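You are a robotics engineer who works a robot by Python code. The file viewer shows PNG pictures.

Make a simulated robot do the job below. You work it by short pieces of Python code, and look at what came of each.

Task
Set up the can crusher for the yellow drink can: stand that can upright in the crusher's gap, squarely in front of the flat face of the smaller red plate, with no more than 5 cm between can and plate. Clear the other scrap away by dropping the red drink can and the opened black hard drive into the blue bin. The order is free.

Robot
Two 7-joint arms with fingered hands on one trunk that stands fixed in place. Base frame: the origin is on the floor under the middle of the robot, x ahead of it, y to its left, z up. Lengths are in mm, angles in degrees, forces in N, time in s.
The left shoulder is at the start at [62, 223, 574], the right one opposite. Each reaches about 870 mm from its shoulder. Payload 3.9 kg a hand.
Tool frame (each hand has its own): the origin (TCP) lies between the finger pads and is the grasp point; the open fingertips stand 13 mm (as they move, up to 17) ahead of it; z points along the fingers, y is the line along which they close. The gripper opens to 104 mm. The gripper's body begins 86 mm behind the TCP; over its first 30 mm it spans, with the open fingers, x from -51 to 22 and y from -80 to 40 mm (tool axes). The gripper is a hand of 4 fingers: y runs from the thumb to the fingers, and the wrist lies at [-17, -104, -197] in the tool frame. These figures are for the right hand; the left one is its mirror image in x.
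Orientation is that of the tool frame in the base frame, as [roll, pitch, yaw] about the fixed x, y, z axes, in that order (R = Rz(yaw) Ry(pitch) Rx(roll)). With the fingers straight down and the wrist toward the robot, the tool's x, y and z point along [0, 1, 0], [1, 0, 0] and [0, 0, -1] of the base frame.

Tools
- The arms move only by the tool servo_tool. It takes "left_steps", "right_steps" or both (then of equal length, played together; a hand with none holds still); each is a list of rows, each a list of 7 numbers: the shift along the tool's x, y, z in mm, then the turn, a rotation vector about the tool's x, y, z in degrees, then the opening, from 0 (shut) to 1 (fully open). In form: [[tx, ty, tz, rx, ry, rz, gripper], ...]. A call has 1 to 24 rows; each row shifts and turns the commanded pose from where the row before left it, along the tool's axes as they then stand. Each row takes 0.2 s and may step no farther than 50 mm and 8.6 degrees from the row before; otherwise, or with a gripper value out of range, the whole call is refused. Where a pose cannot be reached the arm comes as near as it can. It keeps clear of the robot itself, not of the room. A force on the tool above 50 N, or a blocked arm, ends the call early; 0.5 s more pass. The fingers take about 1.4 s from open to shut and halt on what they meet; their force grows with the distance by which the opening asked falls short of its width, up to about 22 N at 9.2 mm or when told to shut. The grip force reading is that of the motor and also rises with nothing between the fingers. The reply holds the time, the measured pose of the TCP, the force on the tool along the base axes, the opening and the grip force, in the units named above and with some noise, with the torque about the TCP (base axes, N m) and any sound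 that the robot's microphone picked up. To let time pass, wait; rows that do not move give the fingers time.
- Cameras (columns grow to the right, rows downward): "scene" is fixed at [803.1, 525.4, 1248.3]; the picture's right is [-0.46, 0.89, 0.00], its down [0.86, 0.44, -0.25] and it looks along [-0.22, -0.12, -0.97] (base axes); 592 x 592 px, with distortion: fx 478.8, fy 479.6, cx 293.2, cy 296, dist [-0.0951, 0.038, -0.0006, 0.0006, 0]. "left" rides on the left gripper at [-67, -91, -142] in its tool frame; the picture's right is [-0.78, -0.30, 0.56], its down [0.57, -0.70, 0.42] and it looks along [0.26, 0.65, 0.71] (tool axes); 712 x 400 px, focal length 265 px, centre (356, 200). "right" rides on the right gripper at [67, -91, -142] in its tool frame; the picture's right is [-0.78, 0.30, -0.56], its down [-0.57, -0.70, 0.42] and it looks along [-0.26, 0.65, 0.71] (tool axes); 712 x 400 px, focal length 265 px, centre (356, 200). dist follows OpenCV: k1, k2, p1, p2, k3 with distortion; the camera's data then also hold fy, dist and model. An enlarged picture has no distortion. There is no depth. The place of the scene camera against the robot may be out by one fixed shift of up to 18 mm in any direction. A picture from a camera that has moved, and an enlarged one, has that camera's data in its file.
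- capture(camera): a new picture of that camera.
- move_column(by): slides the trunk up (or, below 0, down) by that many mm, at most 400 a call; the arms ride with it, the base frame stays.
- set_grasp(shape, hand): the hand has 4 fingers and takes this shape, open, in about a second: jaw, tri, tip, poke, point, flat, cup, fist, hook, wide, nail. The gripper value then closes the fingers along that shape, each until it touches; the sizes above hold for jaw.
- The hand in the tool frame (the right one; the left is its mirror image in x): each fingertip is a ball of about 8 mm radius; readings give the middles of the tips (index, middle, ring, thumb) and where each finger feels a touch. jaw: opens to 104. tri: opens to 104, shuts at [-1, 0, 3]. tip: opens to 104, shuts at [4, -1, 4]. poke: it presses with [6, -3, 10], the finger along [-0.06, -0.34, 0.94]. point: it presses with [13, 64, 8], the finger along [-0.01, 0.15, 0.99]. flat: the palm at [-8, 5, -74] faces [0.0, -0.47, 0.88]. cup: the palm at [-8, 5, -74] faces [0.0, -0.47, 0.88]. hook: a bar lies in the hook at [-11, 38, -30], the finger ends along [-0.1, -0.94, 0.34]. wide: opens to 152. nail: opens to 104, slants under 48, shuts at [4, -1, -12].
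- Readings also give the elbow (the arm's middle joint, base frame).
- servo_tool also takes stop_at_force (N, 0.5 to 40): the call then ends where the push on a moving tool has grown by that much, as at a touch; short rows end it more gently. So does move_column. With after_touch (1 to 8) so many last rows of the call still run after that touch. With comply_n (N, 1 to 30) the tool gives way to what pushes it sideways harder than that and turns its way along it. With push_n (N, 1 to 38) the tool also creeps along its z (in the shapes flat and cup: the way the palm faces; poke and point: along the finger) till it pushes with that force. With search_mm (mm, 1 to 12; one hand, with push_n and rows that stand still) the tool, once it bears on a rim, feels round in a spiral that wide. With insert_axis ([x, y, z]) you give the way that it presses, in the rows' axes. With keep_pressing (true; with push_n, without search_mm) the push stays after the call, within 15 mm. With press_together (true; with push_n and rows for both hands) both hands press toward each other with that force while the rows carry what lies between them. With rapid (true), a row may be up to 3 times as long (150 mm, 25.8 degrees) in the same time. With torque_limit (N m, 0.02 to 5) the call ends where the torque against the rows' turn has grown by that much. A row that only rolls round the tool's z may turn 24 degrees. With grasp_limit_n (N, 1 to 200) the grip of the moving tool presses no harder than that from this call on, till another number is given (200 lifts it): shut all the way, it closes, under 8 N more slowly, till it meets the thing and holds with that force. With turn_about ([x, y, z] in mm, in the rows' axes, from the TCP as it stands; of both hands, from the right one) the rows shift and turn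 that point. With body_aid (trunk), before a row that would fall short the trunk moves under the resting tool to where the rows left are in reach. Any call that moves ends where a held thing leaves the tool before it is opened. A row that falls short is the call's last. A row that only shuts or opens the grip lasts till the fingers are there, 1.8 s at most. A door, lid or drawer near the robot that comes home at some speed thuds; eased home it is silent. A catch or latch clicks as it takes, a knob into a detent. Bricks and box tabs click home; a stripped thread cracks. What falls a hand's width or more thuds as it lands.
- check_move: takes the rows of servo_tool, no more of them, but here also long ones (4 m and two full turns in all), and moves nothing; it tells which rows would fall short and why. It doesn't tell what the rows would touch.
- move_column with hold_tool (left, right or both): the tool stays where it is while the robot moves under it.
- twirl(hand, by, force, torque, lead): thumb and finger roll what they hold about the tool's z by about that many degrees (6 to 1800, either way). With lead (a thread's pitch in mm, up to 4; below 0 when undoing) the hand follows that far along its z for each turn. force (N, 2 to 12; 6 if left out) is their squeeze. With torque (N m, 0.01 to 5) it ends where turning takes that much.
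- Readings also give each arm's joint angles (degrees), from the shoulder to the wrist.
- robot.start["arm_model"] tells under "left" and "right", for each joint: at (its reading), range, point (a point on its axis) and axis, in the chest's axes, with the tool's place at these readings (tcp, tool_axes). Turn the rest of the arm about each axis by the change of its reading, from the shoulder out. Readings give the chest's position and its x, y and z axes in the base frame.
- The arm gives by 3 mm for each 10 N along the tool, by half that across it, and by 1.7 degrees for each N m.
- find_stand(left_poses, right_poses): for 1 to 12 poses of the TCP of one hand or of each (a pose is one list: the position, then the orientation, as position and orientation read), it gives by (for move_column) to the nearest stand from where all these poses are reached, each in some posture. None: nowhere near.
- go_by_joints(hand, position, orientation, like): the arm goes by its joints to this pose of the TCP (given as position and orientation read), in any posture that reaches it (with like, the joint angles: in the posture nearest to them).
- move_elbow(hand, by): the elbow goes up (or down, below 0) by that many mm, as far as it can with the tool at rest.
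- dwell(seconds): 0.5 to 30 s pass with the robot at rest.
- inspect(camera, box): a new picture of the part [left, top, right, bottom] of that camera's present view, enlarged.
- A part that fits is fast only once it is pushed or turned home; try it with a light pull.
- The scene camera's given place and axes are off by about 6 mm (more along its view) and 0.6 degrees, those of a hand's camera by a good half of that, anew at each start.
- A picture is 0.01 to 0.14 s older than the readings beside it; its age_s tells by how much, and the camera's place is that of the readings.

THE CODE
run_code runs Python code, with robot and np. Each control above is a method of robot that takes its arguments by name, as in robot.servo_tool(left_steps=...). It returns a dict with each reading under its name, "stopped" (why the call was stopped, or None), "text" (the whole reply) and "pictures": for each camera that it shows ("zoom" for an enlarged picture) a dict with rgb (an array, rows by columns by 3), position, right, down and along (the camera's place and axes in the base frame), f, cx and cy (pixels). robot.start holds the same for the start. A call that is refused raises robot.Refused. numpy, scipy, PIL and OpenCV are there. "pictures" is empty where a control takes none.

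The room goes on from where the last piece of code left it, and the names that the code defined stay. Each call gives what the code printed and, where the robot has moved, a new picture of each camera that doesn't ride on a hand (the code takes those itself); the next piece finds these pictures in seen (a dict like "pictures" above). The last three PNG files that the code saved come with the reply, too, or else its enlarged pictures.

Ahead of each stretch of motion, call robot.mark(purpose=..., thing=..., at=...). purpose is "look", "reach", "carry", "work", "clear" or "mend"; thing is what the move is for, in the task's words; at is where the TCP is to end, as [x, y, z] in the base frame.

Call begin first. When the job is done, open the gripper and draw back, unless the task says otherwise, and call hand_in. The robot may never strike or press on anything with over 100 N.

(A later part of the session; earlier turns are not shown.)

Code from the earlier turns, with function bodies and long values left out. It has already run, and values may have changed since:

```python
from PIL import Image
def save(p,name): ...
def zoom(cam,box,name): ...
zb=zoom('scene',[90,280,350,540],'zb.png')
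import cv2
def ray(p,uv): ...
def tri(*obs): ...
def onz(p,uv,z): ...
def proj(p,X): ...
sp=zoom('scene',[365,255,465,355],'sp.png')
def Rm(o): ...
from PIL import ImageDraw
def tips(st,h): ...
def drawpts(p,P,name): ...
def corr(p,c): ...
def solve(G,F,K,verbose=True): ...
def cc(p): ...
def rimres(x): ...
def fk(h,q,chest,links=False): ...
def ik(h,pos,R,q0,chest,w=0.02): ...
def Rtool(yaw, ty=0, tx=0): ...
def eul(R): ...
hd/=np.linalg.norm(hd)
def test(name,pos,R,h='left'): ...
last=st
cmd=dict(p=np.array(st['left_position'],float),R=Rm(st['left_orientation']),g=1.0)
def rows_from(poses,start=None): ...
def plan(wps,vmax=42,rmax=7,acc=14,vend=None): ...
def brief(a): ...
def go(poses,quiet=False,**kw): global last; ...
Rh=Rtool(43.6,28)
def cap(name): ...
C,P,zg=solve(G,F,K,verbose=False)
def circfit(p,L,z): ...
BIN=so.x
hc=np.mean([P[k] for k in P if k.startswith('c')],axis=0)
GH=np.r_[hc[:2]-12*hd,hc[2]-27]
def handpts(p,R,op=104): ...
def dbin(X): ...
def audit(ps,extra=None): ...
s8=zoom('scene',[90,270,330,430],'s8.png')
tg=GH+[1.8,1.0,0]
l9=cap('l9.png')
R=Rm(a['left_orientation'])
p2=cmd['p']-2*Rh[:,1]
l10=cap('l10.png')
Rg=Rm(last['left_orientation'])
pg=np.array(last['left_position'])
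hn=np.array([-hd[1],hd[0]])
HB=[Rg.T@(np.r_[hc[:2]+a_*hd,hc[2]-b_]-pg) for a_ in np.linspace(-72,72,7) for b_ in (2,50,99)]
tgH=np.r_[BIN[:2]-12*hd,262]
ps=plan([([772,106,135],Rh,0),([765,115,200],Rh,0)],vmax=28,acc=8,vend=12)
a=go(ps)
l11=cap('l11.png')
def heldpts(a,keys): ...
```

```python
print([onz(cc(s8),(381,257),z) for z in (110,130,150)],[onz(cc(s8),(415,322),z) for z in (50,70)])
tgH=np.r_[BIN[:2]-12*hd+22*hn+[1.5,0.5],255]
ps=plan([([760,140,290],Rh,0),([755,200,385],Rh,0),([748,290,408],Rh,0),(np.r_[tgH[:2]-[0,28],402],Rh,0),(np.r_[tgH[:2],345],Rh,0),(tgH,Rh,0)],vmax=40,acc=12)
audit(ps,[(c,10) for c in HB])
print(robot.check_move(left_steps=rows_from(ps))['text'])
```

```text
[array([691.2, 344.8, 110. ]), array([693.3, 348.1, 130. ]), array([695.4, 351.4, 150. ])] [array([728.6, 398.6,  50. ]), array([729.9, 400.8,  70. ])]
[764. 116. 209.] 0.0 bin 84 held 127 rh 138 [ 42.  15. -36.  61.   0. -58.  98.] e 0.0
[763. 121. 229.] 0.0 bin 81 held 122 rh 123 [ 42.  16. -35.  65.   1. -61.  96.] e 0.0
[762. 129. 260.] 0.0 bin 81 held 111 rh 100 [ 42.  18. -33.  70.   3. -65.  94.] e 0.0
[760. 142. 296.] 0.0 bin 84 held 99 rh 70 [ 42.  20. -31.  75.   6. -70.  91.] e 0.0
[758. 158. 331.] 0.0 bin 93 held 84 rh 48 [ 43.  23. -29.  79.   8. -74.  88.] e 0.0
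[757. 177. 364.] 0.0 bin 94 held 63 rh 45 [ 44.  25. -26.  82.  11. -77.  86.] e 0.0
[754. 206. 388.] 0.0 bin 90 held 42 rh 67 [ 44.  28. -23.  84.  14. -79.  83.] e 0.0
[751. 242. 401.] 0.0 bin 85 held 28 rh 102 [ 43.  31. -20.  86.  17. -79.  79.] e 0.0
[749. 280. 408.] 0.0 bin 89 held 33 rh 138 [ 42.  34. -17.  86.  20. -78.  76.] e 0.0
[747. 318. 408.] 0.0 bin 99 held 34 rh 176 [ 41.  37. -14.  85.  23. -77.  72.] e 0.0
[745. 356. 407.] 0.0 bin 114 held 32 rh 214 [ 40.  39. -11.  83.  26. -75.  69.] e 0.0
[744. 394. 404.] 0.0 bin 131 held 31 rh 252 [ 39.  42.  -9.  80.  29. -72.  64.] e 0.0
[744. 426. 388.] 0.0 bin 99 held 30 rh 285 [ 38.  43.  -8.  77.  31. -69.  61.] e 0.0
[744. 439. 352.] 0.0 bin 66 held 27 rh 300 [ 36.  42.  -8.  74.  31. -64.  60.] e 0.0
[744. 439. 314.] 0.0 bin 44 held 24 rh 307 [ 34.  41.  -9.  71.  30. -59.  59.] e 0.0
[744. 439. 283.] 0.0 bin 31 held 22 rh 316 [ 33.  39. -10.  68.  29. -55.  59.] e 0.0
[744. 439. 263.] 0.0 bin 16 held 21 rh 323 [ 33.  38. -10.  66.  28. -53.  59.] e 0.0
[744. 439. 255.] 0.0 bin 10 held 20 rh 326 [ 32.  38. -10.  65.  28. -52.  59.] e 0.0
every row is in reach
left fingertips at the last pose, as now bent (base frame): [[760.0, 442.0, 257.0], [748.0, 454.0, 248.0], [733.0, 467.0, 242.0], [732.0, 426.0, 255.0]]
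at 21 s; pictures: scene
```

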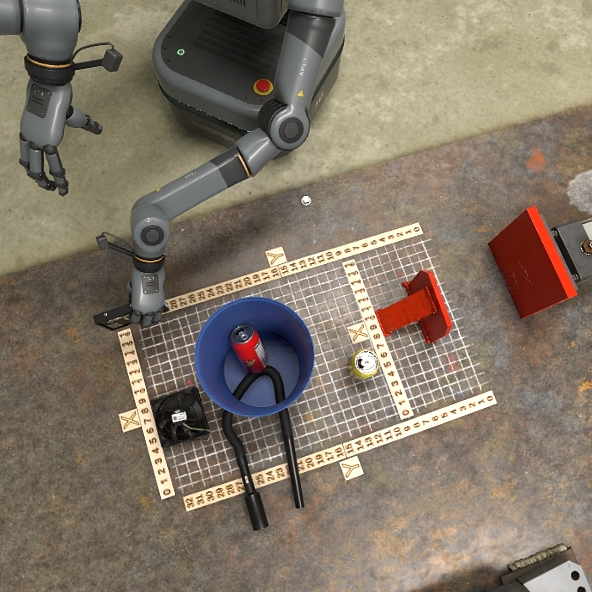

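```python
Rd=Rtool(43.6,23)
tgH=np.r_[BIN[:2]-9*hd+16*hn+[1.5,0.5],266]
ps=plan([([761,150,290],Rh,0),([757,208,385],Rh,0),([749,295,412],Rtool(43.6,27),0),(np.r_[tgH[:2]-[0,30],408],Rtool(43.6,24),0),(np.r_[tgH[:2],350],Rd,0),(tgH,Rd,0)],vmax=40,acc=12)
audit(ps,[(c,10) for c in HB])
ex=[(c,10) for c in HB]
m1=min(min(dbin(X)-r_ for X,r_ in handpts(p,R,50)) for p,R,g in ps); m2=min(min(dbin(p+R@c)-r_ for c,r_ in ex) for p,R,g in ps); print(m1,m2)
if min(m1,m2)>17:
    robot.mark(purpose='carry',thing='opened black hard drive',at=[float(v) for v in tgH])
    a=go(ps)
    l12=cap('l12.png')
    s12=zoom('scene',[180,280,330,430],'s12.png')
```

```text
[765. 118. 209.] 0.0 bin 83 held 126 rh 139 [ 42.  15. -36.  61.   0. -58.  98.] e 0.0
[764. 125. 229.] 0.0 bin 77 held 117 rh 124 [ 41.  17. -35.  65.   2. -61.  96.] e 0.0
[762. 137. 260.] 0.0 bin 74 held 103 rh 102 [ 41.  19. -33.  70.   4. -65.  93.] e 0.0
[761. 153. 297.] 0.0 bin 76 held 88 rh 74 [ 42.  21. -31.  75.   6. -69.  90.] e 0.0
[760. 170. 333.] 0.0 bin 84 held 72 rh 55 [ 43.  24. -28.  79.   9. -73.  87.] e 0.0
[758. 190. 367.] 0.0 bin 86 held 51 rh 55 [ 44.  26. -25.  82.  12. -77.  85.] e 0.0
[756. 220. 392.] 0.0 bin 85 held 33 rh 80 [ 44.  29. -22.  84.  15. -78.  81.] e 0.0
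[752. 257. 406.] 0.0 bin 88 held 32 rh 115 [ 44.  33. -19.  85.  19. -79.  78.] e 0.0
[749. 296. 412.] 0.0 bin 97 held 38 rh 152 [ 43.  36. -16.  85.  22. -79.  74.] e 0.0
[746. 336. 412.] 0.0 bin 110 held 36 rh 189 [ 42.  39. -14.  84.  24. -78.  70.] e 0.0
[743. 375. 410.] 0.0 bin 126 held 31 rh 227 [ 41.  41. -12.  81.  27. -76.  66.] e 0.0
[742. 413. 402.] 0.0 bin 119 held 34 rh 262 [ 41.  43. -10.  77.  29. -74.  62.] e 0.0
[742. 430. 366.] 0.0 bin 82 held 31 rh 281 [ 39.  43. -11.  74.  29. -69.  60.] e 0.0
[742. 433. 327.] 0.0 bin 59 held 25 rh 289 [ 37.  42. -12.  72.  28. -65.  60.] e 0.0
[742. 433. 295.] 0.0 bin 42 held 23 rh 297 [ 35.  40. -13.  70.  27. -61.  61.] e 0.0
[742. 433. 274.] 0.0 bin 36 held 22 rh 304 [ 34.  39. -13.  68.  26. -58.  61.] e 0.0
[742. 433. 266.] 0.0 bin 29 held 21 rh 307 [ 34.  39. -13.  67.  26. -57.  61.] e 0.0
22.448396784790226 21.063527463128565
stopped None
time 25.4
left_position [741.7, 432.5, 267.7]
left_orientation [-179.8, 23.1, 133.5]
left_force [0.1, 0.8, -3.5]
left_torque [0.02, 0.01, 0.0]
left_opening 12.5
left_grip_force 22.2
left_fingertips [[-8.8, 13.9, 3.5], [11.8, 14.1, 3.7], [31.5, 14.0, 0.4], [0.0, -16.6, 2.3]]
left_joint angles [34.3, 40.1, -14.9, 67.3, 27.0, -56.9, 61.7]
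left_elbow [259.5, 385.3, 409.3]
chest position [1.7, -0.5, 571.3]
  > left_touch: [[-8.1, 9.6, 4.3], [11.1, 7.6, 4.4], [29.8, 7.1, 0.5], [-0.1, -11.3, 3.3]]
  > left joints allow a turn about the tool's z of: [70.0, -60.0]
cmd [741.9 432.7 266. ] [-180.    23.   133.6]
s12.png 3.90 times; it has an f, cx and cy of its own {'f': 1868.1, 'cx': 447.4, 'cy': 62.7} (592, 592, 3)
at 25 s; pictures: scene, l12.png, s12.png
```

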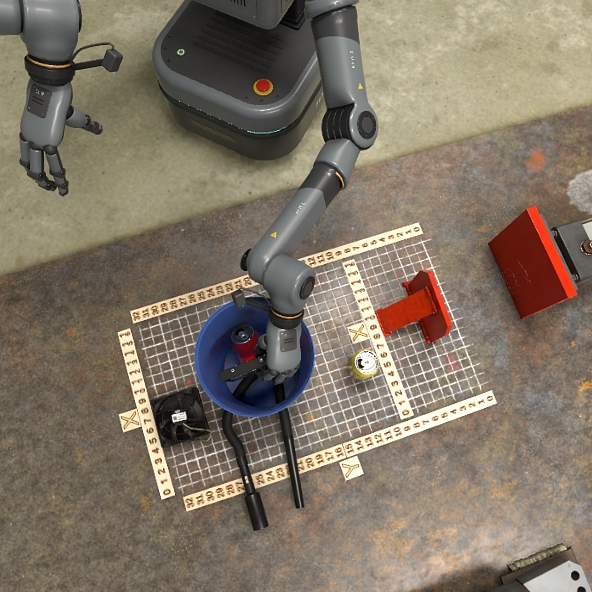

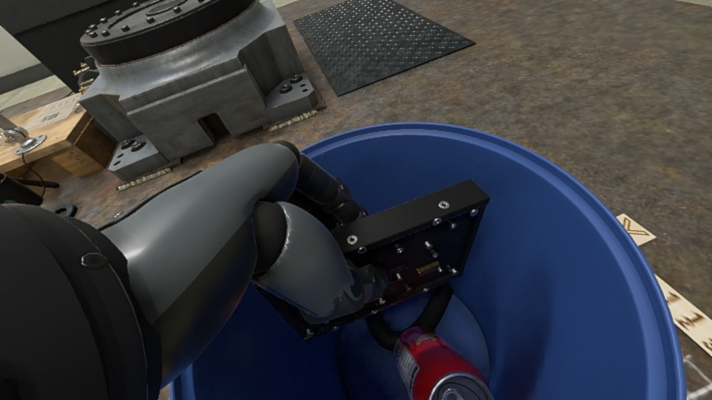

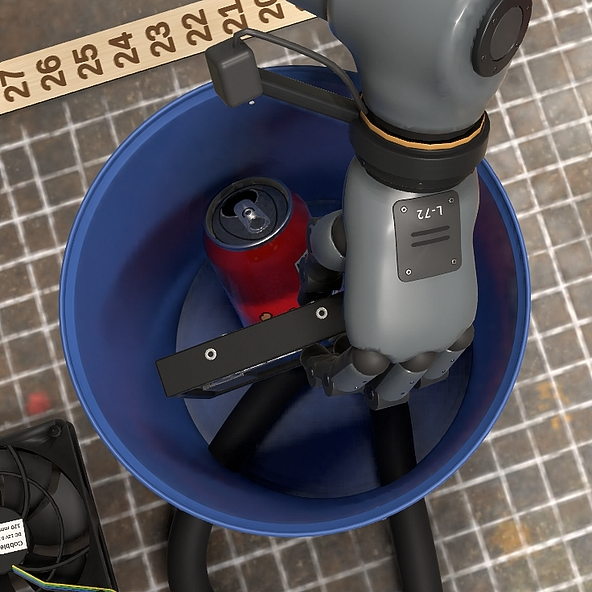

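```python
Ry=Rtool(35)
YEL=P['yeltop'][:2].copy()
gy=np.r_[YEL-1*Ry[:2,0]+[1.5,1.0],103]
g_old=cmd['g']; cmd['g']=0.45
ps=plan([([738,437,325],Rtool(43,21),.5),([705,495,358],Rtool(41,14),.65),([645,600,335],Rtool(37,4),.9),(np.r_[gy[:2],255],Ry,1),(np.r_[gy[:2],195],Ry,1)],vmax=44,acc=14); cmd['g']=g_old
audit(ps+[(np.r_[gy[:2],z],Ry,1) for z in (170,140,103)])
m1=min(min(dbin(X)-r_ for X,r_ in handpts(p,R,g*104)) for p,R,g in ps); print(m1)
txt=robot.check_move(left_steps=rows_from(ps+[(gy,Ry,1)]))['text']; print(txt)
if m1>20 and 'every row' in txt:
    robot.mark(purpose='clear',thing='opened black hard drive',at=[float(v) for v in cmd['p']])
    a=go([(cmd['p'],cmd['R'],0.45)])
    if not a['stopped'] and a['left_opening']>35:
        robot.mark(purpose='reach',thing='yellow drink can',at=[float(v) for v in gy])
        a=go(ps)
        l13=cap('l13.png')
        drawpts(cc(l13),[P['yeltop']]+[P['yeltop']+27*np.array([np.cos(t),np.sin(t),0]) for t in np.linspace(0,6.28,9)[:-1]],'l13.png')
        s13=zoom('scene',[180,250,420,440],'s13.png')
```

```text
[742. 433. 276.] 0.46 bin 24  rh 303 [ 35.  40. -15.  68.  27. -58.  62.] e 0.0
[741. 434. 299.] 0.47 bin 32  rh 296 [ 35.  42. -14.  70.  28. -61.  61.] e 0.0
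[735. 441. 333.] 0.53 bin 39  rh 291 [ 37.  44. -13.  73.  30. -67.  59.] e 0.0
[718. 471. 353.] 0.6 bin 41  rh 311 [ 37.  48. -12.  74.  33. -70.  55.] e 0.0
[699. 505. 358.] 0.67 bin 49  rh 332 [ 36.  51. -11.  74.  35. -71.  50.] e 0.0
[680. 540. 354.] 0.75 bin 51  rh 354 [ 34.  54. -10.  73.  37. -71.  45.] e 0.0
[660. 574. 346.] 0.82 bin 63  rh 378 [ 32.  57.  -9.  71.  39. -70.  40.] e 0.0
[641. 606. 330.] 0.91 bin 85  rh 400 [ 30.  59.  -8.  69.  40. -68.  35.] e 0.0
[628. 625. 298.] 0.95 bin 101  rh 419 [ 27.  58.  -9.  67.  40. -63.  32.] e 0.0
[622. 634. 260.] 0.99 bin 101  rh 432 [ 26.  57. -10.  63.  39. -59.  31.] e 0.0
[622. 634. 226.] 1.0 bin 73  rh 438 [ 26.  54. -12.  59.  38. -54.  30.] e 0.0
[622. 634. 204.] 1.0 bin 58  rh 440 [ 26.  53. -13.  56.  37. -52.  30.] e 0.0
[622. 634. 195.] 1.0 bin 53  rh 440 [ 27.  52. -14.  55.  37. -50.  30.] e 0.0
[622. 634. 170.] 1 bin 41  rh 439 [ 28.  50. -15.  50.  37. -47.  29.] e 0.0
[622. 634. 140.] 1 bin 37  rh 430 [ 30.  47. -17.  43.  37. -42.  27.] e 0.0
[622. 634. 103.] 1 bin 40  rh 394 [ 37.  43. -21.  27.  41. -34.  22.] e 0.0
24.02479076921673
every row is in reach
left fingertips at the last pose, as now bent (base frame): [[637.0, 636.0, 101.0], [626.0, 651.0, 101.0], [614.0, 667.0, 105.0], [607.0, 625.0, 102.0]]
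stopped None
time 27.3
left_position [741.7, 432.7, 268.2]
left_orientation [-179.8, 23.0, 133.6]
left_force [0.1, -1.2, -0.5]
left_torque [0.0, -0.02, -0.01]
left_opening 45.4
left_grip_force 0.0
left_fingertips [[-10.2, 31.5, 4.7], [11.2, 31.0, 4.3], [32.0, 30.7, -0.1], [-0.2, -31.2, 3.1]]
left_joint angles [34.3, 40.1, -14.8, 67.2, 27.0, -56.8, 61.6]
left_elbow [259.5, 385.3, 409.3]
chest position [1.4, -0.6, 571.3]
  > left_mean force: [0.18, 0.03, -0.83]
  > left joints allow a turn about the tool's z of: [70.0, -60.0]
  > heard: thud
cmd [741.9 432.7 266. ] [-180.    23.   133.6]
stopped None
time 30.3
left_position [621.4, 633.9, 195.0]
left_orientation [-179.9, 0.1, 125.0]
left_force [-0.1, -0.1, 0.5]
left_torque [-0.02, 0.02, -0.01]
left_opening 93.7
left_grip_force 0.1
left_fingertips [[-12.0, 58.6, 2.9], [10.6, 59.7, 3.3], [35.0, 60.0, 1.0], [-0.1, -60.4, 1.0]]
left_joint angles [26.4, 51.5, -12.5, 55.0, 36.3, -50.8, 29.5]
left_elbow [213.5, 433.1, 428.1]
chest position [-0.1, 0.0, 573.1]
  > left joints allow a turn about the tool's z of: [30.0, -60.0]
cmd [621.7 634.4 195. ] [180.   0. 125.]
s13.png 2.43 times; it has an f, cx and cy of its own {'f': 1163.9, 'cx': 279.1, 'cy': 174.7} (592, 592, 3)
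at 31 s; pictures: scene, l13.png, s13.png
```

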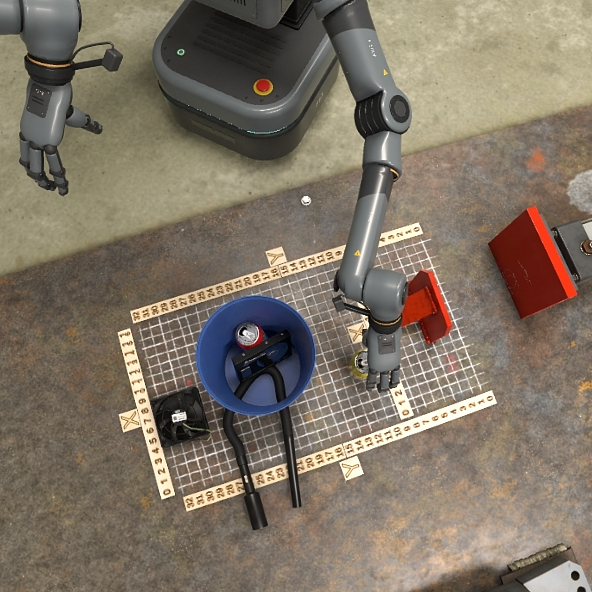

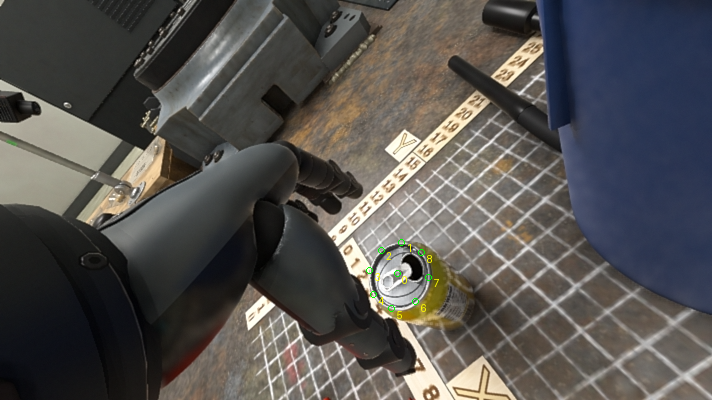

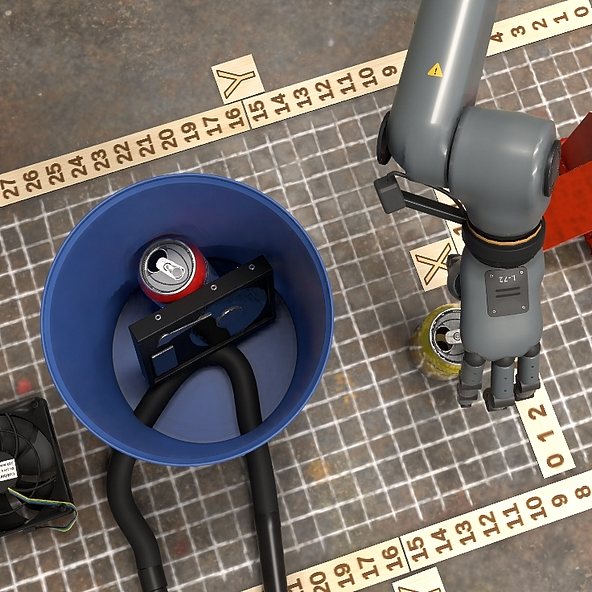

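```python
l14=cap('l14.png')
u,v=proj(cc(l14),P['yeltop'])
l14z=zoom('left',[int(u-90),int(v-60),int(u+90),int(v+60)],'l14z.png'); l14z['cam']='l'
drawpts(cc(l14z),[P['yeltop']]+[P['yeltop']+27.5*np.array([np.cos(t),np.sin(t),0]) for t in np.linspace(0,6.28,9)[:-1]],'l14z.png')
A=l13['rgb'][230:340,360:490].astype(float).mean(2); B=l14['rgb'][230:340,360:490].astype(float).mean(2)
co=np.corrcoef(A.ravel(),B.ravel())[0,1]; print(co)
if co>0.93:
    a=go(plan([(gy,Ry,1)],vmax=26,acc=10))
    l15=cap('l15.png')
    drawpts(cc(l15),[P['yeltop']]+[P['yeltop']+27.5*np.array([np.cos(t),np.sin(t),0]) for t in np.linspace(0,6.28,9)[:-1]],'l15.png')
    print(Rm(a['left_orientation']).T@(P['yeltop']-a['left_position']))
```

```text
l14z.png 3.33 times; it has an f, cx and cy of its own {'f': 882.7, 'cx': 219.3, 'cy': -46.7} (400, 712, 3)
0.9868185103118174
stopped None
time 35.0
left_position [621.5, 634.3, 105.1]
left_orientation [-179.9, 0.1, 125.0]
left_force [-0.3, 0.4, 0.2]
left_torque [-0.02, 0.01, 0.02]
left_opening 93.7
left_grip_force 0.0
left_fingertips [[-12.0, 58.6, 2.9], [10.6, 59.7, 3.3], [35.0, 60.0, 1.0], [-0.1, -60.4, 1.0]]
left_joint angles [36.6, 42.7, -20.3, 27.8, 40.2, -34.2, 21.9]
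left_elbow [262.9, 389.9, 421.7]
chest position [0.0, 0.0, 572.9]
  > left joints allow a turn about the tool's z of: [0.0, -20.0]
cmd [621.7 634.4 103. ] [180.   0. 125.]
[  0.97396265  -1.62027575 -34.66789904]
at 35 s; pictures: scene, l14.png, l14z.png, l15.png
```

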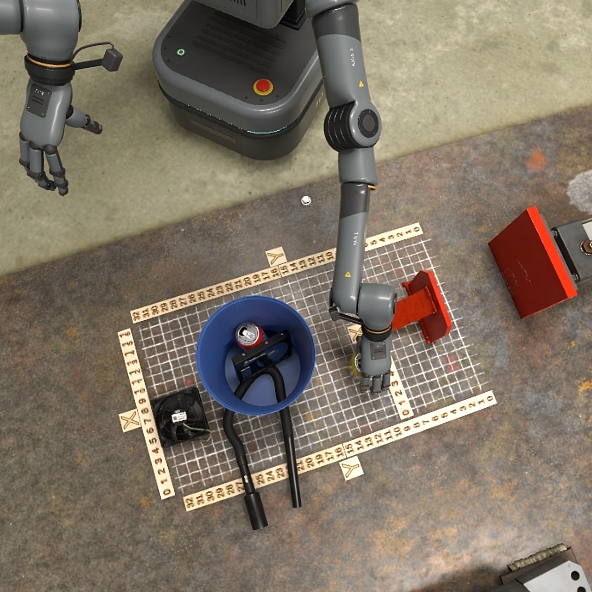

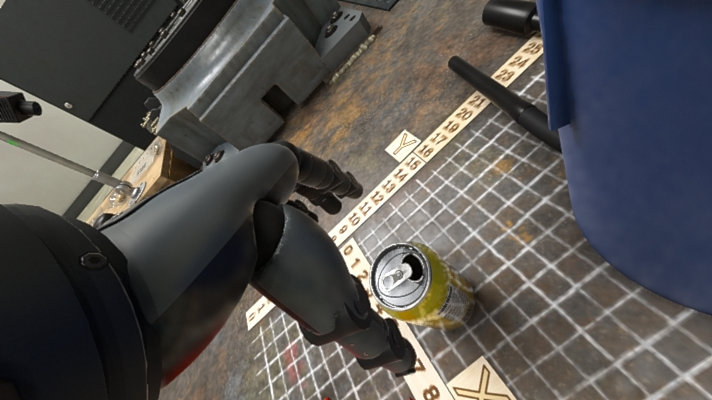

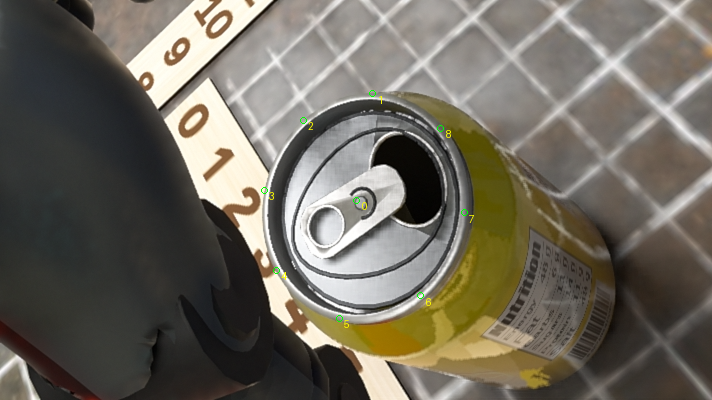

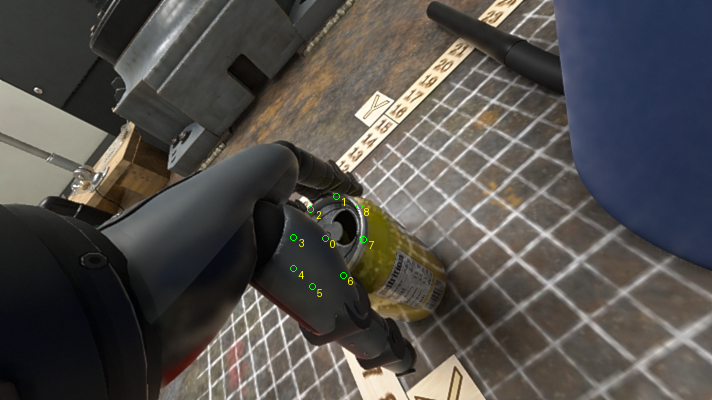

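```python
a=go([(cmd['p'],cmd['R'],0.5)],grasp_limit_n=8)
ay=a
l16=cap('l16.png')
for z in (180,188,195):
    T=np.array([onz(cc(sp),uv,z)[:2] for uv in [(370,110),(397,102),(513,414),(486,421)]]); print(z,T.round(1),T[1:3].mean(0))
print([onz(cc(sp),uv,27)[:2] for uv in [(256,180),(383,515),(405,507)]])
```

```text
stopped None
time 38.4
left_position [621.3, 634.7, 105.5]
left_orientation [-180.0, 0.1, 125.0]
left_force [-0.3, -0.8, -0.3]
left_torque [0.0, 0.01, 0.01]
left_opening 59.1
left_grip_force 8.3
left_fingertips [[-9.6, 39.3, 4.6], [11.4, 42.1, 4.1], [32.7, 36.1, 1.3], [1.2, -34.2, 3.1]]
left_joint angles [36.5, 42.7, -20.2, 27.9, 40.0, -34.2, 22.0]
left_elbow [262.9, 389.9, 421.7]
chest position [-0.1, 0.0, 572.9]
  > left_mean force: [-0.15, -0.06, 0.08]
  > left_touch: [[-7.4, 34.8, 4.0], [10.9, 35.4, 3.3], -, [0.3, -28.0, 3.1]]
  > left joints allow a turn about the tool's z of: [0.0, -20.0]
cmd [621.7 634.4 103. ] [180.   0. 125.]
180 [[371.5 672.3]
 [363.4 680.6]
 [460.4 771.1]
 [467.8 762.7]] [411.9  725.85]
188 [[374.8 671.2]
 [366.7 679.5]
 [463.  769.3]
 [470.4 761. ]] [414.85 724.4 ]
195 [[377.6 670.3]
 [369.7 678.5]
 [465.3 767.7]
 [472.6 759.5]] [417.5 723.1]
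[array([363.5, 659.1]), array([479.1, 771.3]), array([471.3, 778.6])]
at 38 s; pictures: scene, l16.png
```

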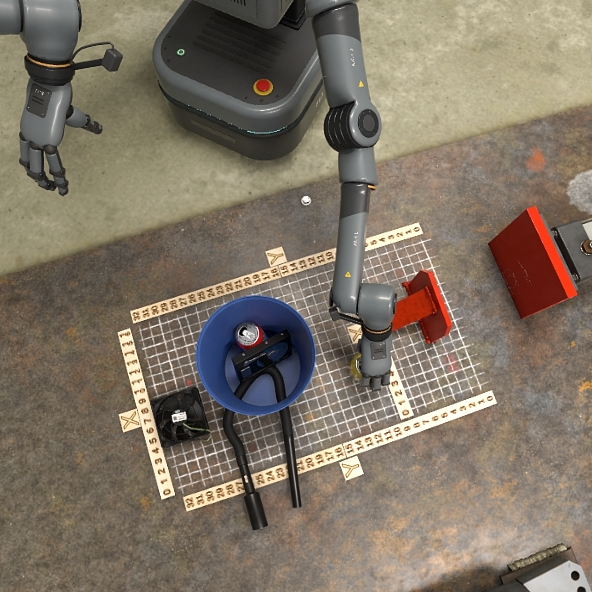

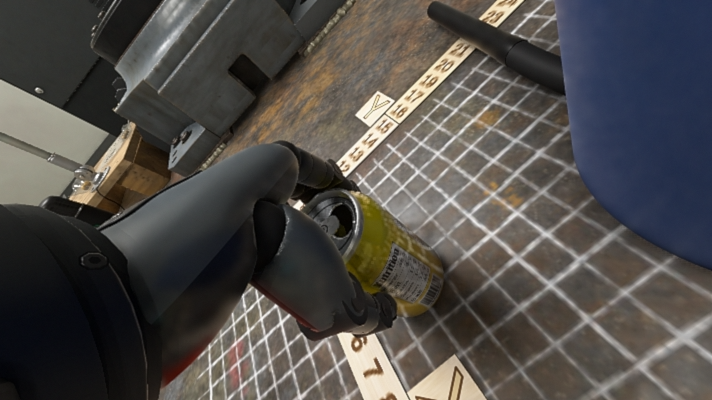

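```python
th=np.radians(43.6); tt=np.array([np.cos(th),np.sin(th)]); nn=np.array([-tt[1],tt[0]])
FC=np.array([414.,724.])
Rp=Rtool(43.6)
spot=FC+nn*(33+23)
gp=np.r_[spot-3*tt+1*nn+[0.6,0.4],103]
ps=plan([([619,636,160],Ry,.5),([590,655,262],Rtool(37),.5),([520,695,310],Rtool(40),.5),([430,742,315],Rtool(43),.5),(np.r_[gp[:2]+[3,-2],300],Rp,.5),(np.r_[gp[:2],270],Rp,.5)],vmax=42,acc=13)
def dplate(X):
    d=X[:2]-FC; q=np.array([d@tt,d@nn,X[2]]); lo=np.array([-84,-13,23]); hi=np.array([84,0,192]); d1=np.linalg.norm(np.maximum(0,np.maximum(lo-q,q-hi)))
    lo=np.array([-35,-150,23]); hi=np.array([35,-13,170]); d2=np.linalg.norm(np.maximum(0,np.maximum(lo-q,q-hi)))
    return min(d1,d2)
ring=[np.array([33*np.cos(t),3+33*np.sin(t),z]) for t in np.linspace(0,6.28,13) for z in (82,40,0,-36)]
for p,R,g in ps+[(np.r_[gp[:2],z],Rp,.5) for z in (200,150,103)]:
    print(p.round(0),'can %.0f'%min(dplate(p+R@c) for c in ring),'hand %.0f'%min(dplate(X)-r_ for X,r_ in handpts(p,R,70)),'bin %.0f'%min(dbin(X)-r_ for X,r_ in handpts(p,R,70)))
robot.mark(purpose='carry',thing='yellow drink can',at=[float(v) for v in gp])
a=go(ps)
l17=cap('l17.png')
s17=zoom('scene',[370,220,550,400],'s17.png'); s17['cam']='s'
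```

```text
[622. 634. 113.] can 49 hand 37 bin 39
[621. 635. 135.] can 48 hand 37 bin 39
[618. 637. 170.] can 45 hand 38 bin 45
[610. 642. 210.] can 37 hand 45 bin 71
[598. 650. 247.] can 26 hand 69 bin 107
[577. 663. 279.] can 29 hand 97 bin 145
[547. 680. 301.] can 49 hand 119 bin 183
[513. 699. 311.] can 55 hand 116 bin 216
[478. 718. 314.] can 40 hand 109 bin 247
[442. 737. 315.] can 41 hand 108 bin 278
[405. 751. 312.] can 38 hand 107 bin 310
[376. 762. 300.] can 33 hand 102 bin 330
[373. 763. 279.] can 24 hand 84 bin 325
[373. 764. 270.] can 24 hand 76 bin 322
[373. 764. 200.] can 24 hand 34 bin 304
[373. 764. 150.] can 24 hand 32 bin 300
[373. 764. 103.] can 24 hand 26 bin 302
stopped None
time 41.6
left_position [371.8, 762.8, 271.2]
left_orientation [-179.9, 0.0, 133.3]
left_force [0.1, 0.3, -0.6]
left_torque [0.01, -0.01, 0.03]
left_opening 59.4
left_grip_force 7.4
left_fingertips [[-9.6, 39.3, 4.6], [11.4, 42.1, 4.1], [32.7, 36.1, 1.3], [0.5, -34.4, 3.0]]
left_joint angles [-21.1, 60.5, 29.3, 84.3, 50.2, -58.6, 21.4]
left_elbow [16.0, 481.7, 449.3]
chest position [-0.1, 0.0, 573.3]
  > left_touch: [[-8.5, 34.7, 4.0], [10.6, 35.8, 4.2], -, [0.6, -28.0, 3.2]]
  > left joints allow a turn about the tool's z of: [60.0, -120.0]
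cmd [373.1 763.6 270. ] [180.    0.  133.6]
s17.png 3.16 times; it has an f, cx and cy of its own {'f': 1513.3, 'cx': -243.3, 'cy': 249.8} (592, 592, 3)
at 42 s; pictures: scene, l17.png, s17.png
```

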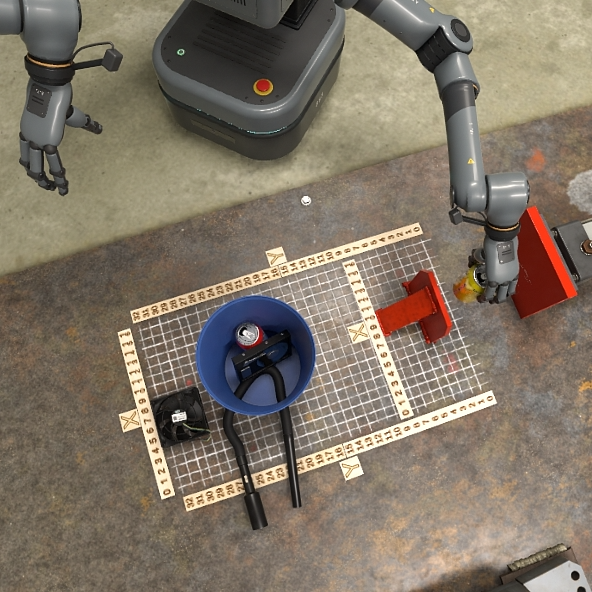

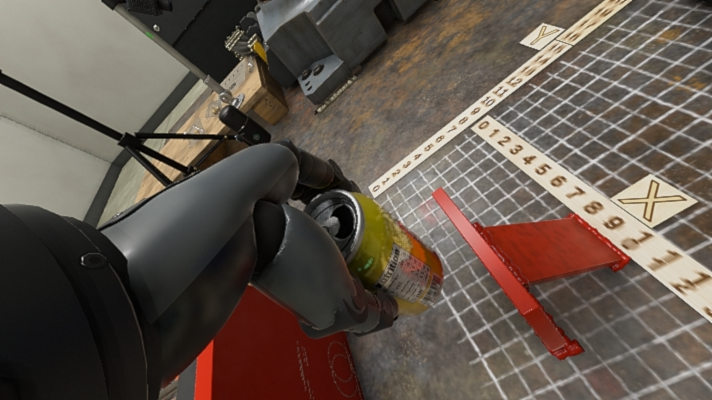

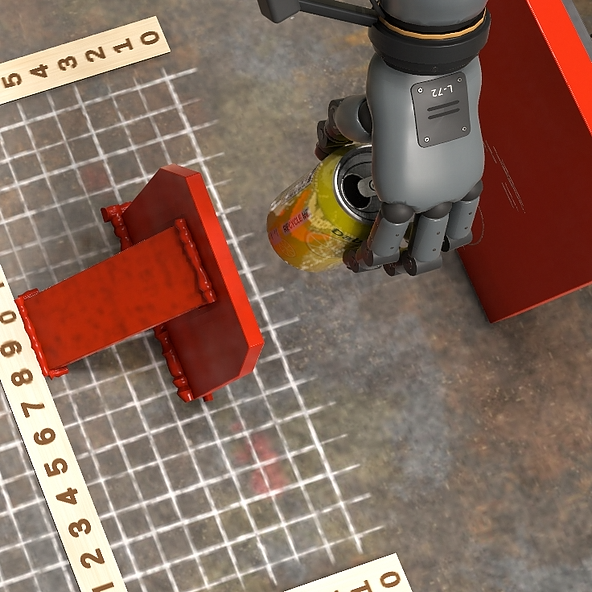

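```python
l17z=zoom('left',[400,170,640,380],'l17z.png'); l17z['cam']='l'
l17c=zoom('left',[290,170,470,330],'l17c.png'); l17c['cam']='l'
Rn=Rm(last['left_orientation']); pn=np.array(last['left_position'])
def canpts(p,R,cx,cy,tx=0,ty=0):
    out=[]
    for z,r_ in ((-34.5,27.5),(-20,33),(72,33)):
        for t in np.linspace(0,6.283,17)[:-1]: out.append(p+R@np.array([cx+tx*z+r_*np.cos(t),cy+ty*z+r_*np.sin(t),z]))
    return out
def dots(p,Ps,name):
    im=Image.fromarray(p['rgb'].astype(np.uint8)); d=ImageDraw.Draw(im)
    for X in Ps:
        u,v=proj(p,X); d.ellipse([u-1.5,v-1.5,u+1.5,v+1.5],fill=(0,255,255))
    im.save(name)
dots(cc(l17c),canpts(pn,Rn,0,3),'l17c.png')
dots(cc(s17),canpts(pn,Rn,0,3),'s17d.png')
```

```text
l17z.png 1.90 times; it has an f, cx and cy of its own {'f': 504.4, 'cx': 43.6, 'cy': 57.1} (400, 712, 3)
l17c.png 2.50 times; it has an f, cx and cy of its own {'f': 662.0, 'cx': 296.0, 'cy': 75.0} (400, 712, 3)
at 42 s; pictures: l17z.png, l17c.png, s17d.png
```

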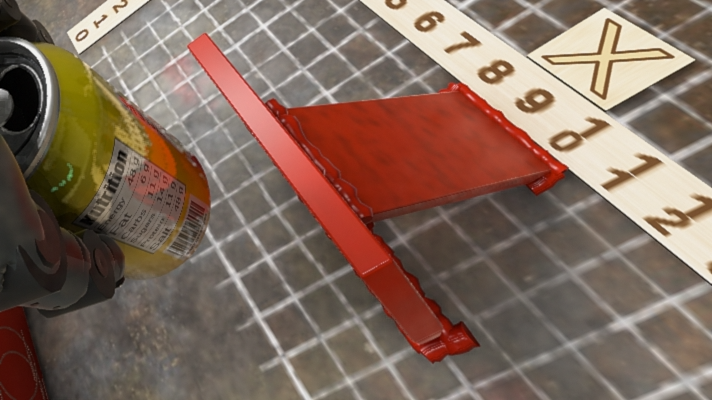

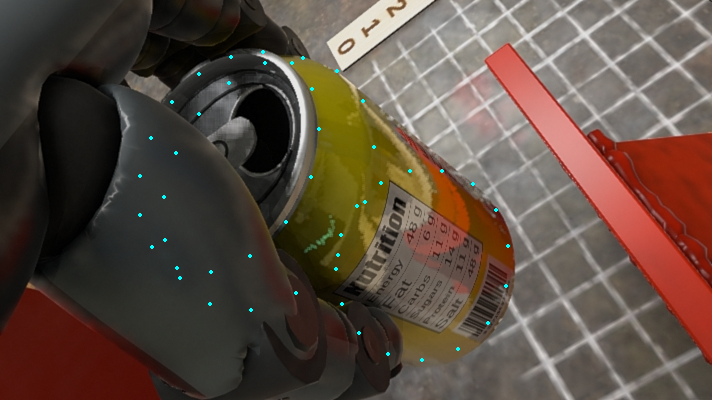

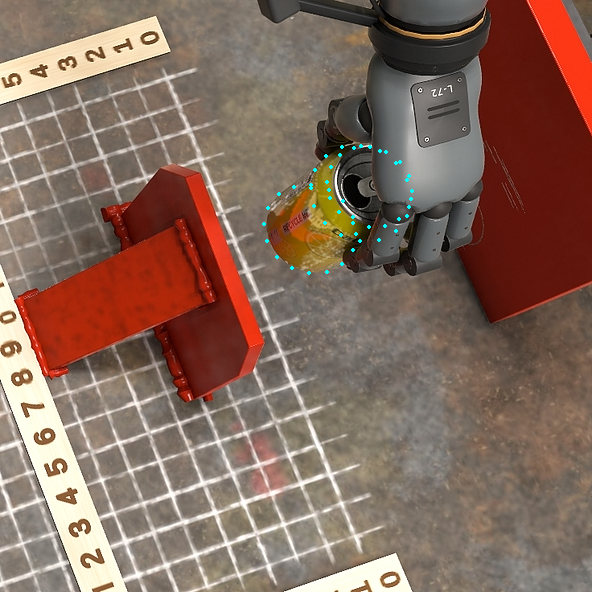

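```python
PL={'nb':[(sp,(370,110)),(l17z,(392,258))],'nf':[(sp,(397,102)),(l17z,(360,276))],'ff':[(sp,(513,414)),(l17z,(188,47))],'fb':[(sp,(486,421)),(l17z,(206,33))]}
Q={}
for k,v in PL.items():
    Q[k],e=tri(*[(cc(p),uv) for p,uv in v]); print(k,Q[k],e)
print('X label',onz(cc(l17z),(695,59),zg),P['X1'],onz(cc(l17z),(604,8),zg),P['X2'])
FC2=(Q['nf']+Q['ff'])[:2]/2; d=(Q['ff']+Q['fb']-Q['nf']-Q['nb'])[:2]; print(FC2,np.degrees(np.arctan2(d[1],d[0])),np.linalg.norm(d)/2)
cn=(pn+Rn@np.array([0.5,3,0]))[:2]; print('can',cn,'lateral',(cn-FC2)@tt,'gap',(cn-FC2)@nn-33)
```

```text
nb [377.5 668.6 195.1] [1.6, 1.6]
nf [368.8 677.3 192.9] [1.6, 1.6]
ff [460.7 769.8 178.9] [1.5, 1.5]
fb [468.7 761.  180.8] [1.6, 1.6]
X label [541.8 557.5  23.5] [540.48000184 561.26100358  23.52128847] [573.4 590.7  23.5] [572.49512414 594.1550668   23.52128847]
[414.75 723.55] 45.280248860487276 130.10920413252856
can [373.64040577 765.2213383 ] lateral -1.033042067653728 gap 25.527190243421508
at 42 s; pictures: none, as the robot has not moved
```

```python
xy=cmd['p'][:2]-5*nn+0.5*tt
robot.mark(purpose='carry',thing='yellow drink can',at=[float(xy[0]),float(xy[1]),104.])
a=go(plan([(np.r_[xy,200],Rp,.5),(np.r_[xy,111],Rp,.5)],vmax=36,acc=12,vend=9),quiet=True); print(a['left_position'],a['left_force'],a['stopped'])
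if not a['stopped']:
    a=go([(np.r_[xy,z],Rp,.5) for z in (108.5,106,104,102.5,101)],stop_at_force=2.5)
l18=cap('l18.png')
s18=zoom('scene',[390,235,520,365],'s18.png'); s18['cam']='s'
```

```text
[377.0, 760.3, 111.9] [0.2, 0.1, -0.3] None
stopped stopped in row 5 (left hand): the force on the tool changed by as much as was asked; the commanded pose now lies on the row's line, as far along as the tool got
time 45.4
left_position [377.8, 760.7, 106.5]
left_orientation [-179.9, -0.2, 133.4]
left_force [-0.7, -0.4, 1.2]
left_torque [0.01, -0.03, 0.03]
left_opening 59.4
left_grip_force 8.1
left_fingertips [[-9.6, 39.3, 4.6], [11.4, 41.6, 3.6], [32.7, 36.1, 1.3], [0.5, -34.4, 3.0]]
left_joint angles [-8.8, 51.2, 13.1, 62.9, 44.0, -39.4, 16.7]
left_elbow [58.9, 451.9, 396.4]
chest position [0.6, 0.8, 572.0]
  > left_touch: [[-7.8, 34.8, 4.2], [10.6, 35.2, 4.3], -, [1.4, -27.6, 3.0]]
  > left joints allow a turn about the tool's z of: [40.0, -80.0]
  > stopped in row 5 (left hand): the force on the tool changed by as much as was asked; the commanded pose now lies on the row's line, as far along as the tool got
s18.png 4.40 times; it has an f, cx and cy of its own {'f': 2106.7, 'cx': -427.6, 'cy': 277.5} (592, 592, 3)
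at 45 s; pictures: scene, l18.png, s18.png
```

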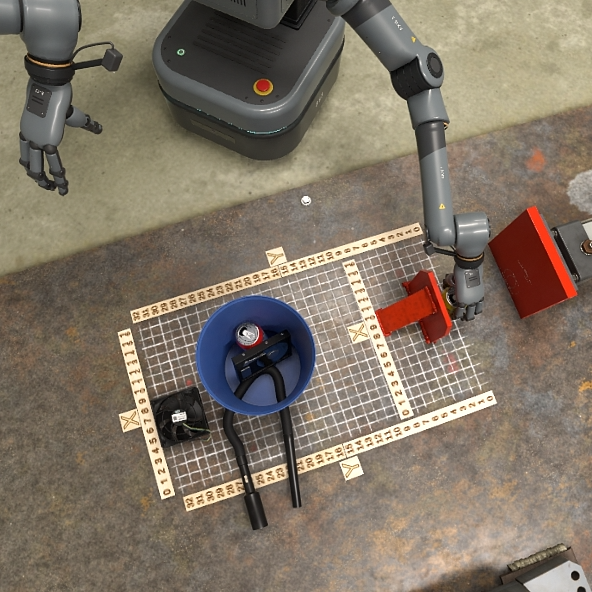

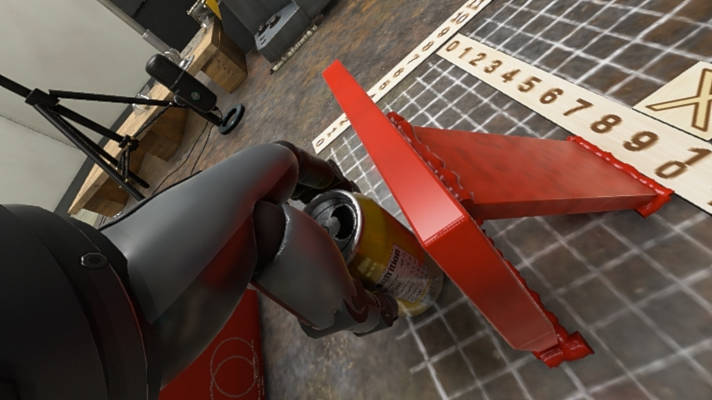

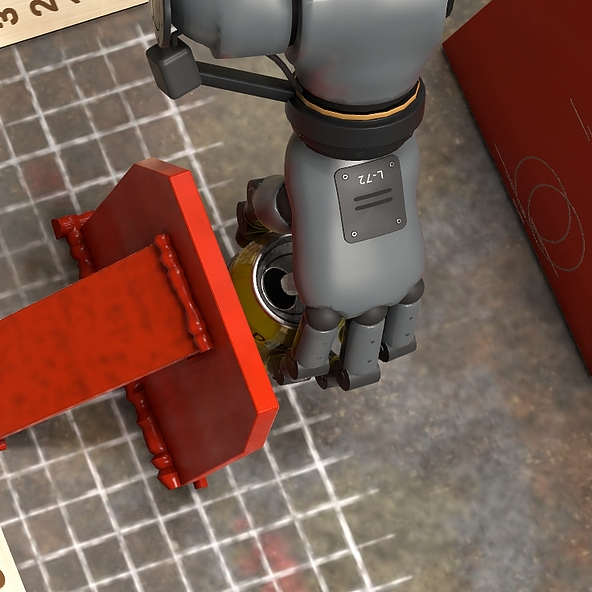

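```python
p0=cmd['p'].copy(); R0=cmd['R'].copy()
end=np.r_[p0[:2]-35*tt+5*nn,340]
robot.mark(purpose='clear',thing='yellow drink can',at=[float(v) for v in end])
a=go([(p0,R0,0.95)])
if not a['stopped'] and a['left_opening']>80:
    a=go(plan([(p0+[0,0,70],R0,1),(p0+[-1,0,130],R0,1),(end,R0,1)],vmax=40,acc=10,vend=14))
l19=cap('l19.png')
s19=zoom('scene',[390,245,500,355],'s19.png'); s19['cam']='s'
l19z=zoom('left',[350,180,590,360],'l19z.png'); l19z['cam']='l'
```

```text
stopped None
time 46.9
left_position [377.2, 760.0, 105.0]
left_orientation [-179.8, -0.2, 133.4]
left_force [-0.2, 0.0, -0.6]
left_torque [0.02, -0.02, -0.01]
left_opening 97.9
left_grip_force 0.1
left_fingertips [[-11.6, 57.3, 2.5], [10.5, 56.6, 3.4], [35.3, 56.7, 0.3], [0.1, -57.6, 1.9]]
left_joint angles [-9.1, 51.2, 13.2, 63.1, 44.0, -39.5, 16.8]
left_elbow [60.0, 452.2, 393.7]
chest position [0.7, 0.9, 572.0]
  > left_mean force: [0.13, -0.1, 0.25]
  > left joints allow a turn about the tool's z of: [40.0, -80.0]
cmd [377.8 760.7 106.5] [-179.9   -0.2  133.4]
stopped None
time 49.1
left_position [348.6, 740.1, 339.6]
left_orientation [180.0, -0.1, 133.5]
left_force [0.5, -0.2, 0.2]
left_torque [-0.01, -0.01, 0.01]
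left_opening 103.0
left_grip_force 0.1
left_fingertips [[-11.6, 57.3, 2.5], [10.9, 59.1, 4.2], [34.5, 59.0, 0.0], [0.6, -59.7, 1.4]]
left_joint angles [-30.0, 60.6, 41.0, 96.7, 52.9, -67.3, 24.0]
left_elbow [-17.3, 477.8, 467.5]
chest position [0.6, 1.0, 572.2]
  > left joints allow a turn about the tool's z of: [90.0, -140.0]
cmd [349.  740.2 340. ] [-179.9   -0.2  133.4]
s19.png 5.23 times; it has an f, cx and cy of its own {'f': 2501.8, 'cx': -507.7, 'cy': 274.3} (592, 592, 3)
l19z.png 2.22 times; it has an f, cx and cy of its own {'f': 588.5, 'cx': 102.7, 'cy': 44.4} (400, 712, 3)
at 49 s; pictures: scene, l19.png, s19.png, l19z.png
```

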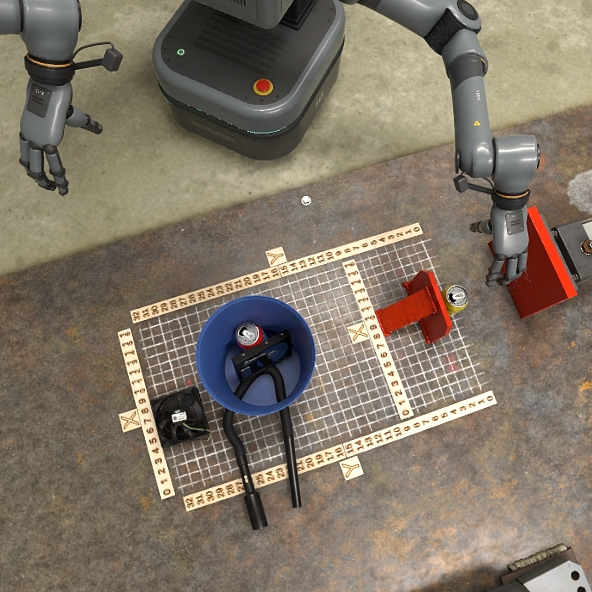

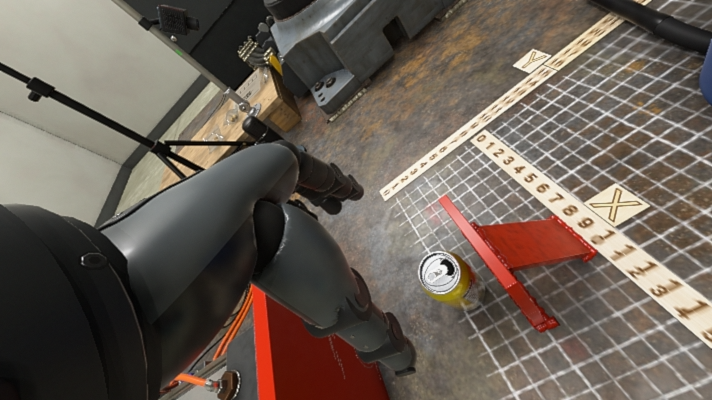

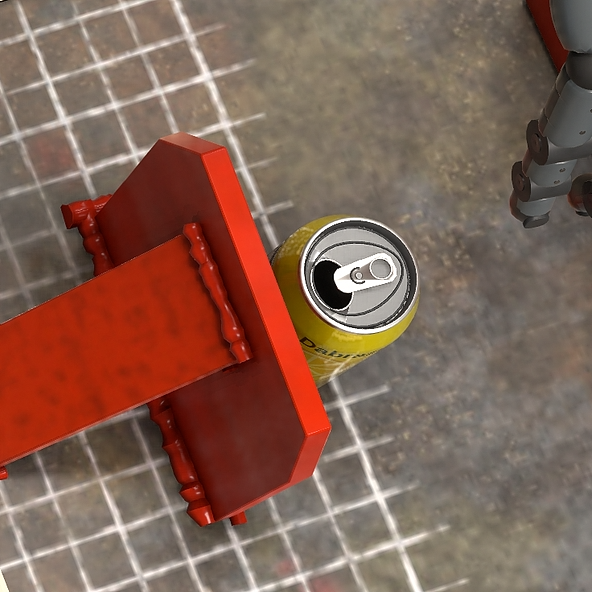

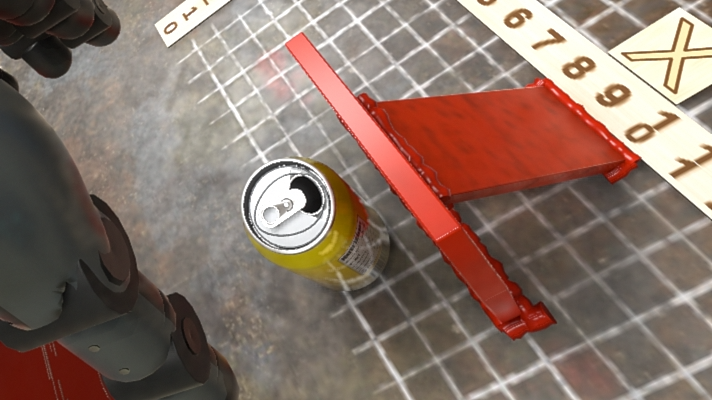

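```python
X,e=tri((cc(s19),(359,276)),(cc(l19z),(288,204))); print('can top',X,e)
nf,_=tri((cc(s19),(225,147)),(cc(l19z),(434,242))); ff,_=tri((cc(s19),(331,429)),(cc(l19z),(286,45))); print(nf,ff)
fc=(nf+ff)[:2]/2; d=(ff-nf)[:2]; d/=np.linalg.norm(d); n_=np.array([-d[1],d[0]])
print('lateral',(X[:2]-fc)@d,'gap',(X[:2]-fc)@n_-33)
zb2=zoom('scene',[90,280,350,540],'zb2.png'); zb2['cam']='s'
Image.fromarray(((zb['rgb'].astype(float)+zb2['rgb'])/2).astype(np.uint8)).save('blend.png')
def bluefit(p):
    im=p['rgb'].astype(float); m=((im[...,2]-im[...,0])>35).astype(np.uint8)
    m=cv2.morphologyEx(m,cv2.MORPH_OPEN,np.ones((3,3)))
    c=max(cv2.findContours(m,cv2.RETR_EXTERNAL,cv2.CHAIN_APPROX_NONE)[0],key=cv2.contourArea)
    return circfit(p,cv2.convexHull(c)[:,0,:],289)
print(bluefit(zb),bluefit(zb2))
```

```text
can top [376.5 762.2 139.8] [2.5, 2.5]
[368.7 676.9 192.1] [460.7 769.6 178.2]
lateral 0.737077914833081 gap 21.55088648360784
zb2.png 2.20 times; it has an f, cx and cy of its own {'f': 1051.7, 'cx': 464.2, 'cy': 35.5} (592, 592, 3)
[734.9 413.3 121. ] [731.3 414.1 121. ]
at 49 s; pictures: zb2.png, blend.png
```

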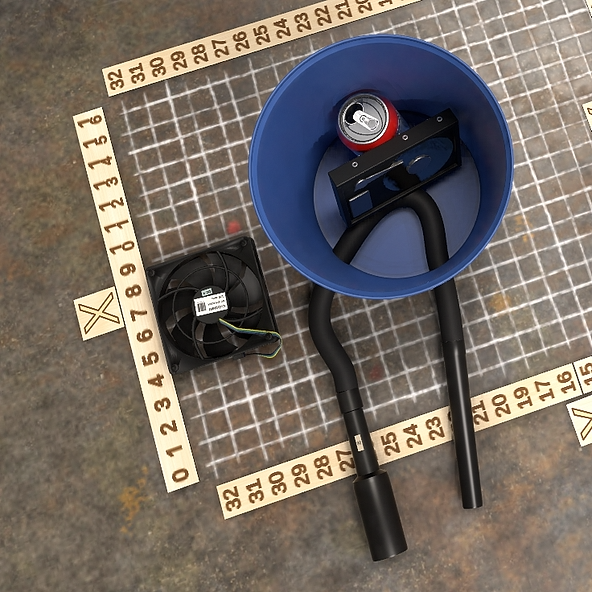

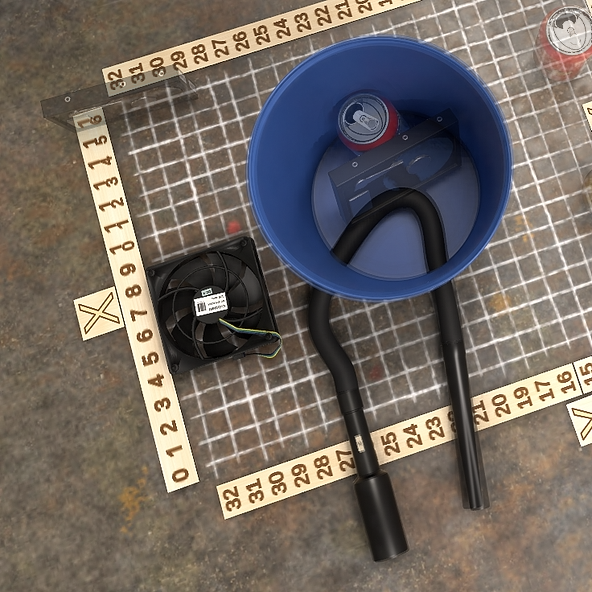

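Request:
hand_in()

```text
Handed in.
```

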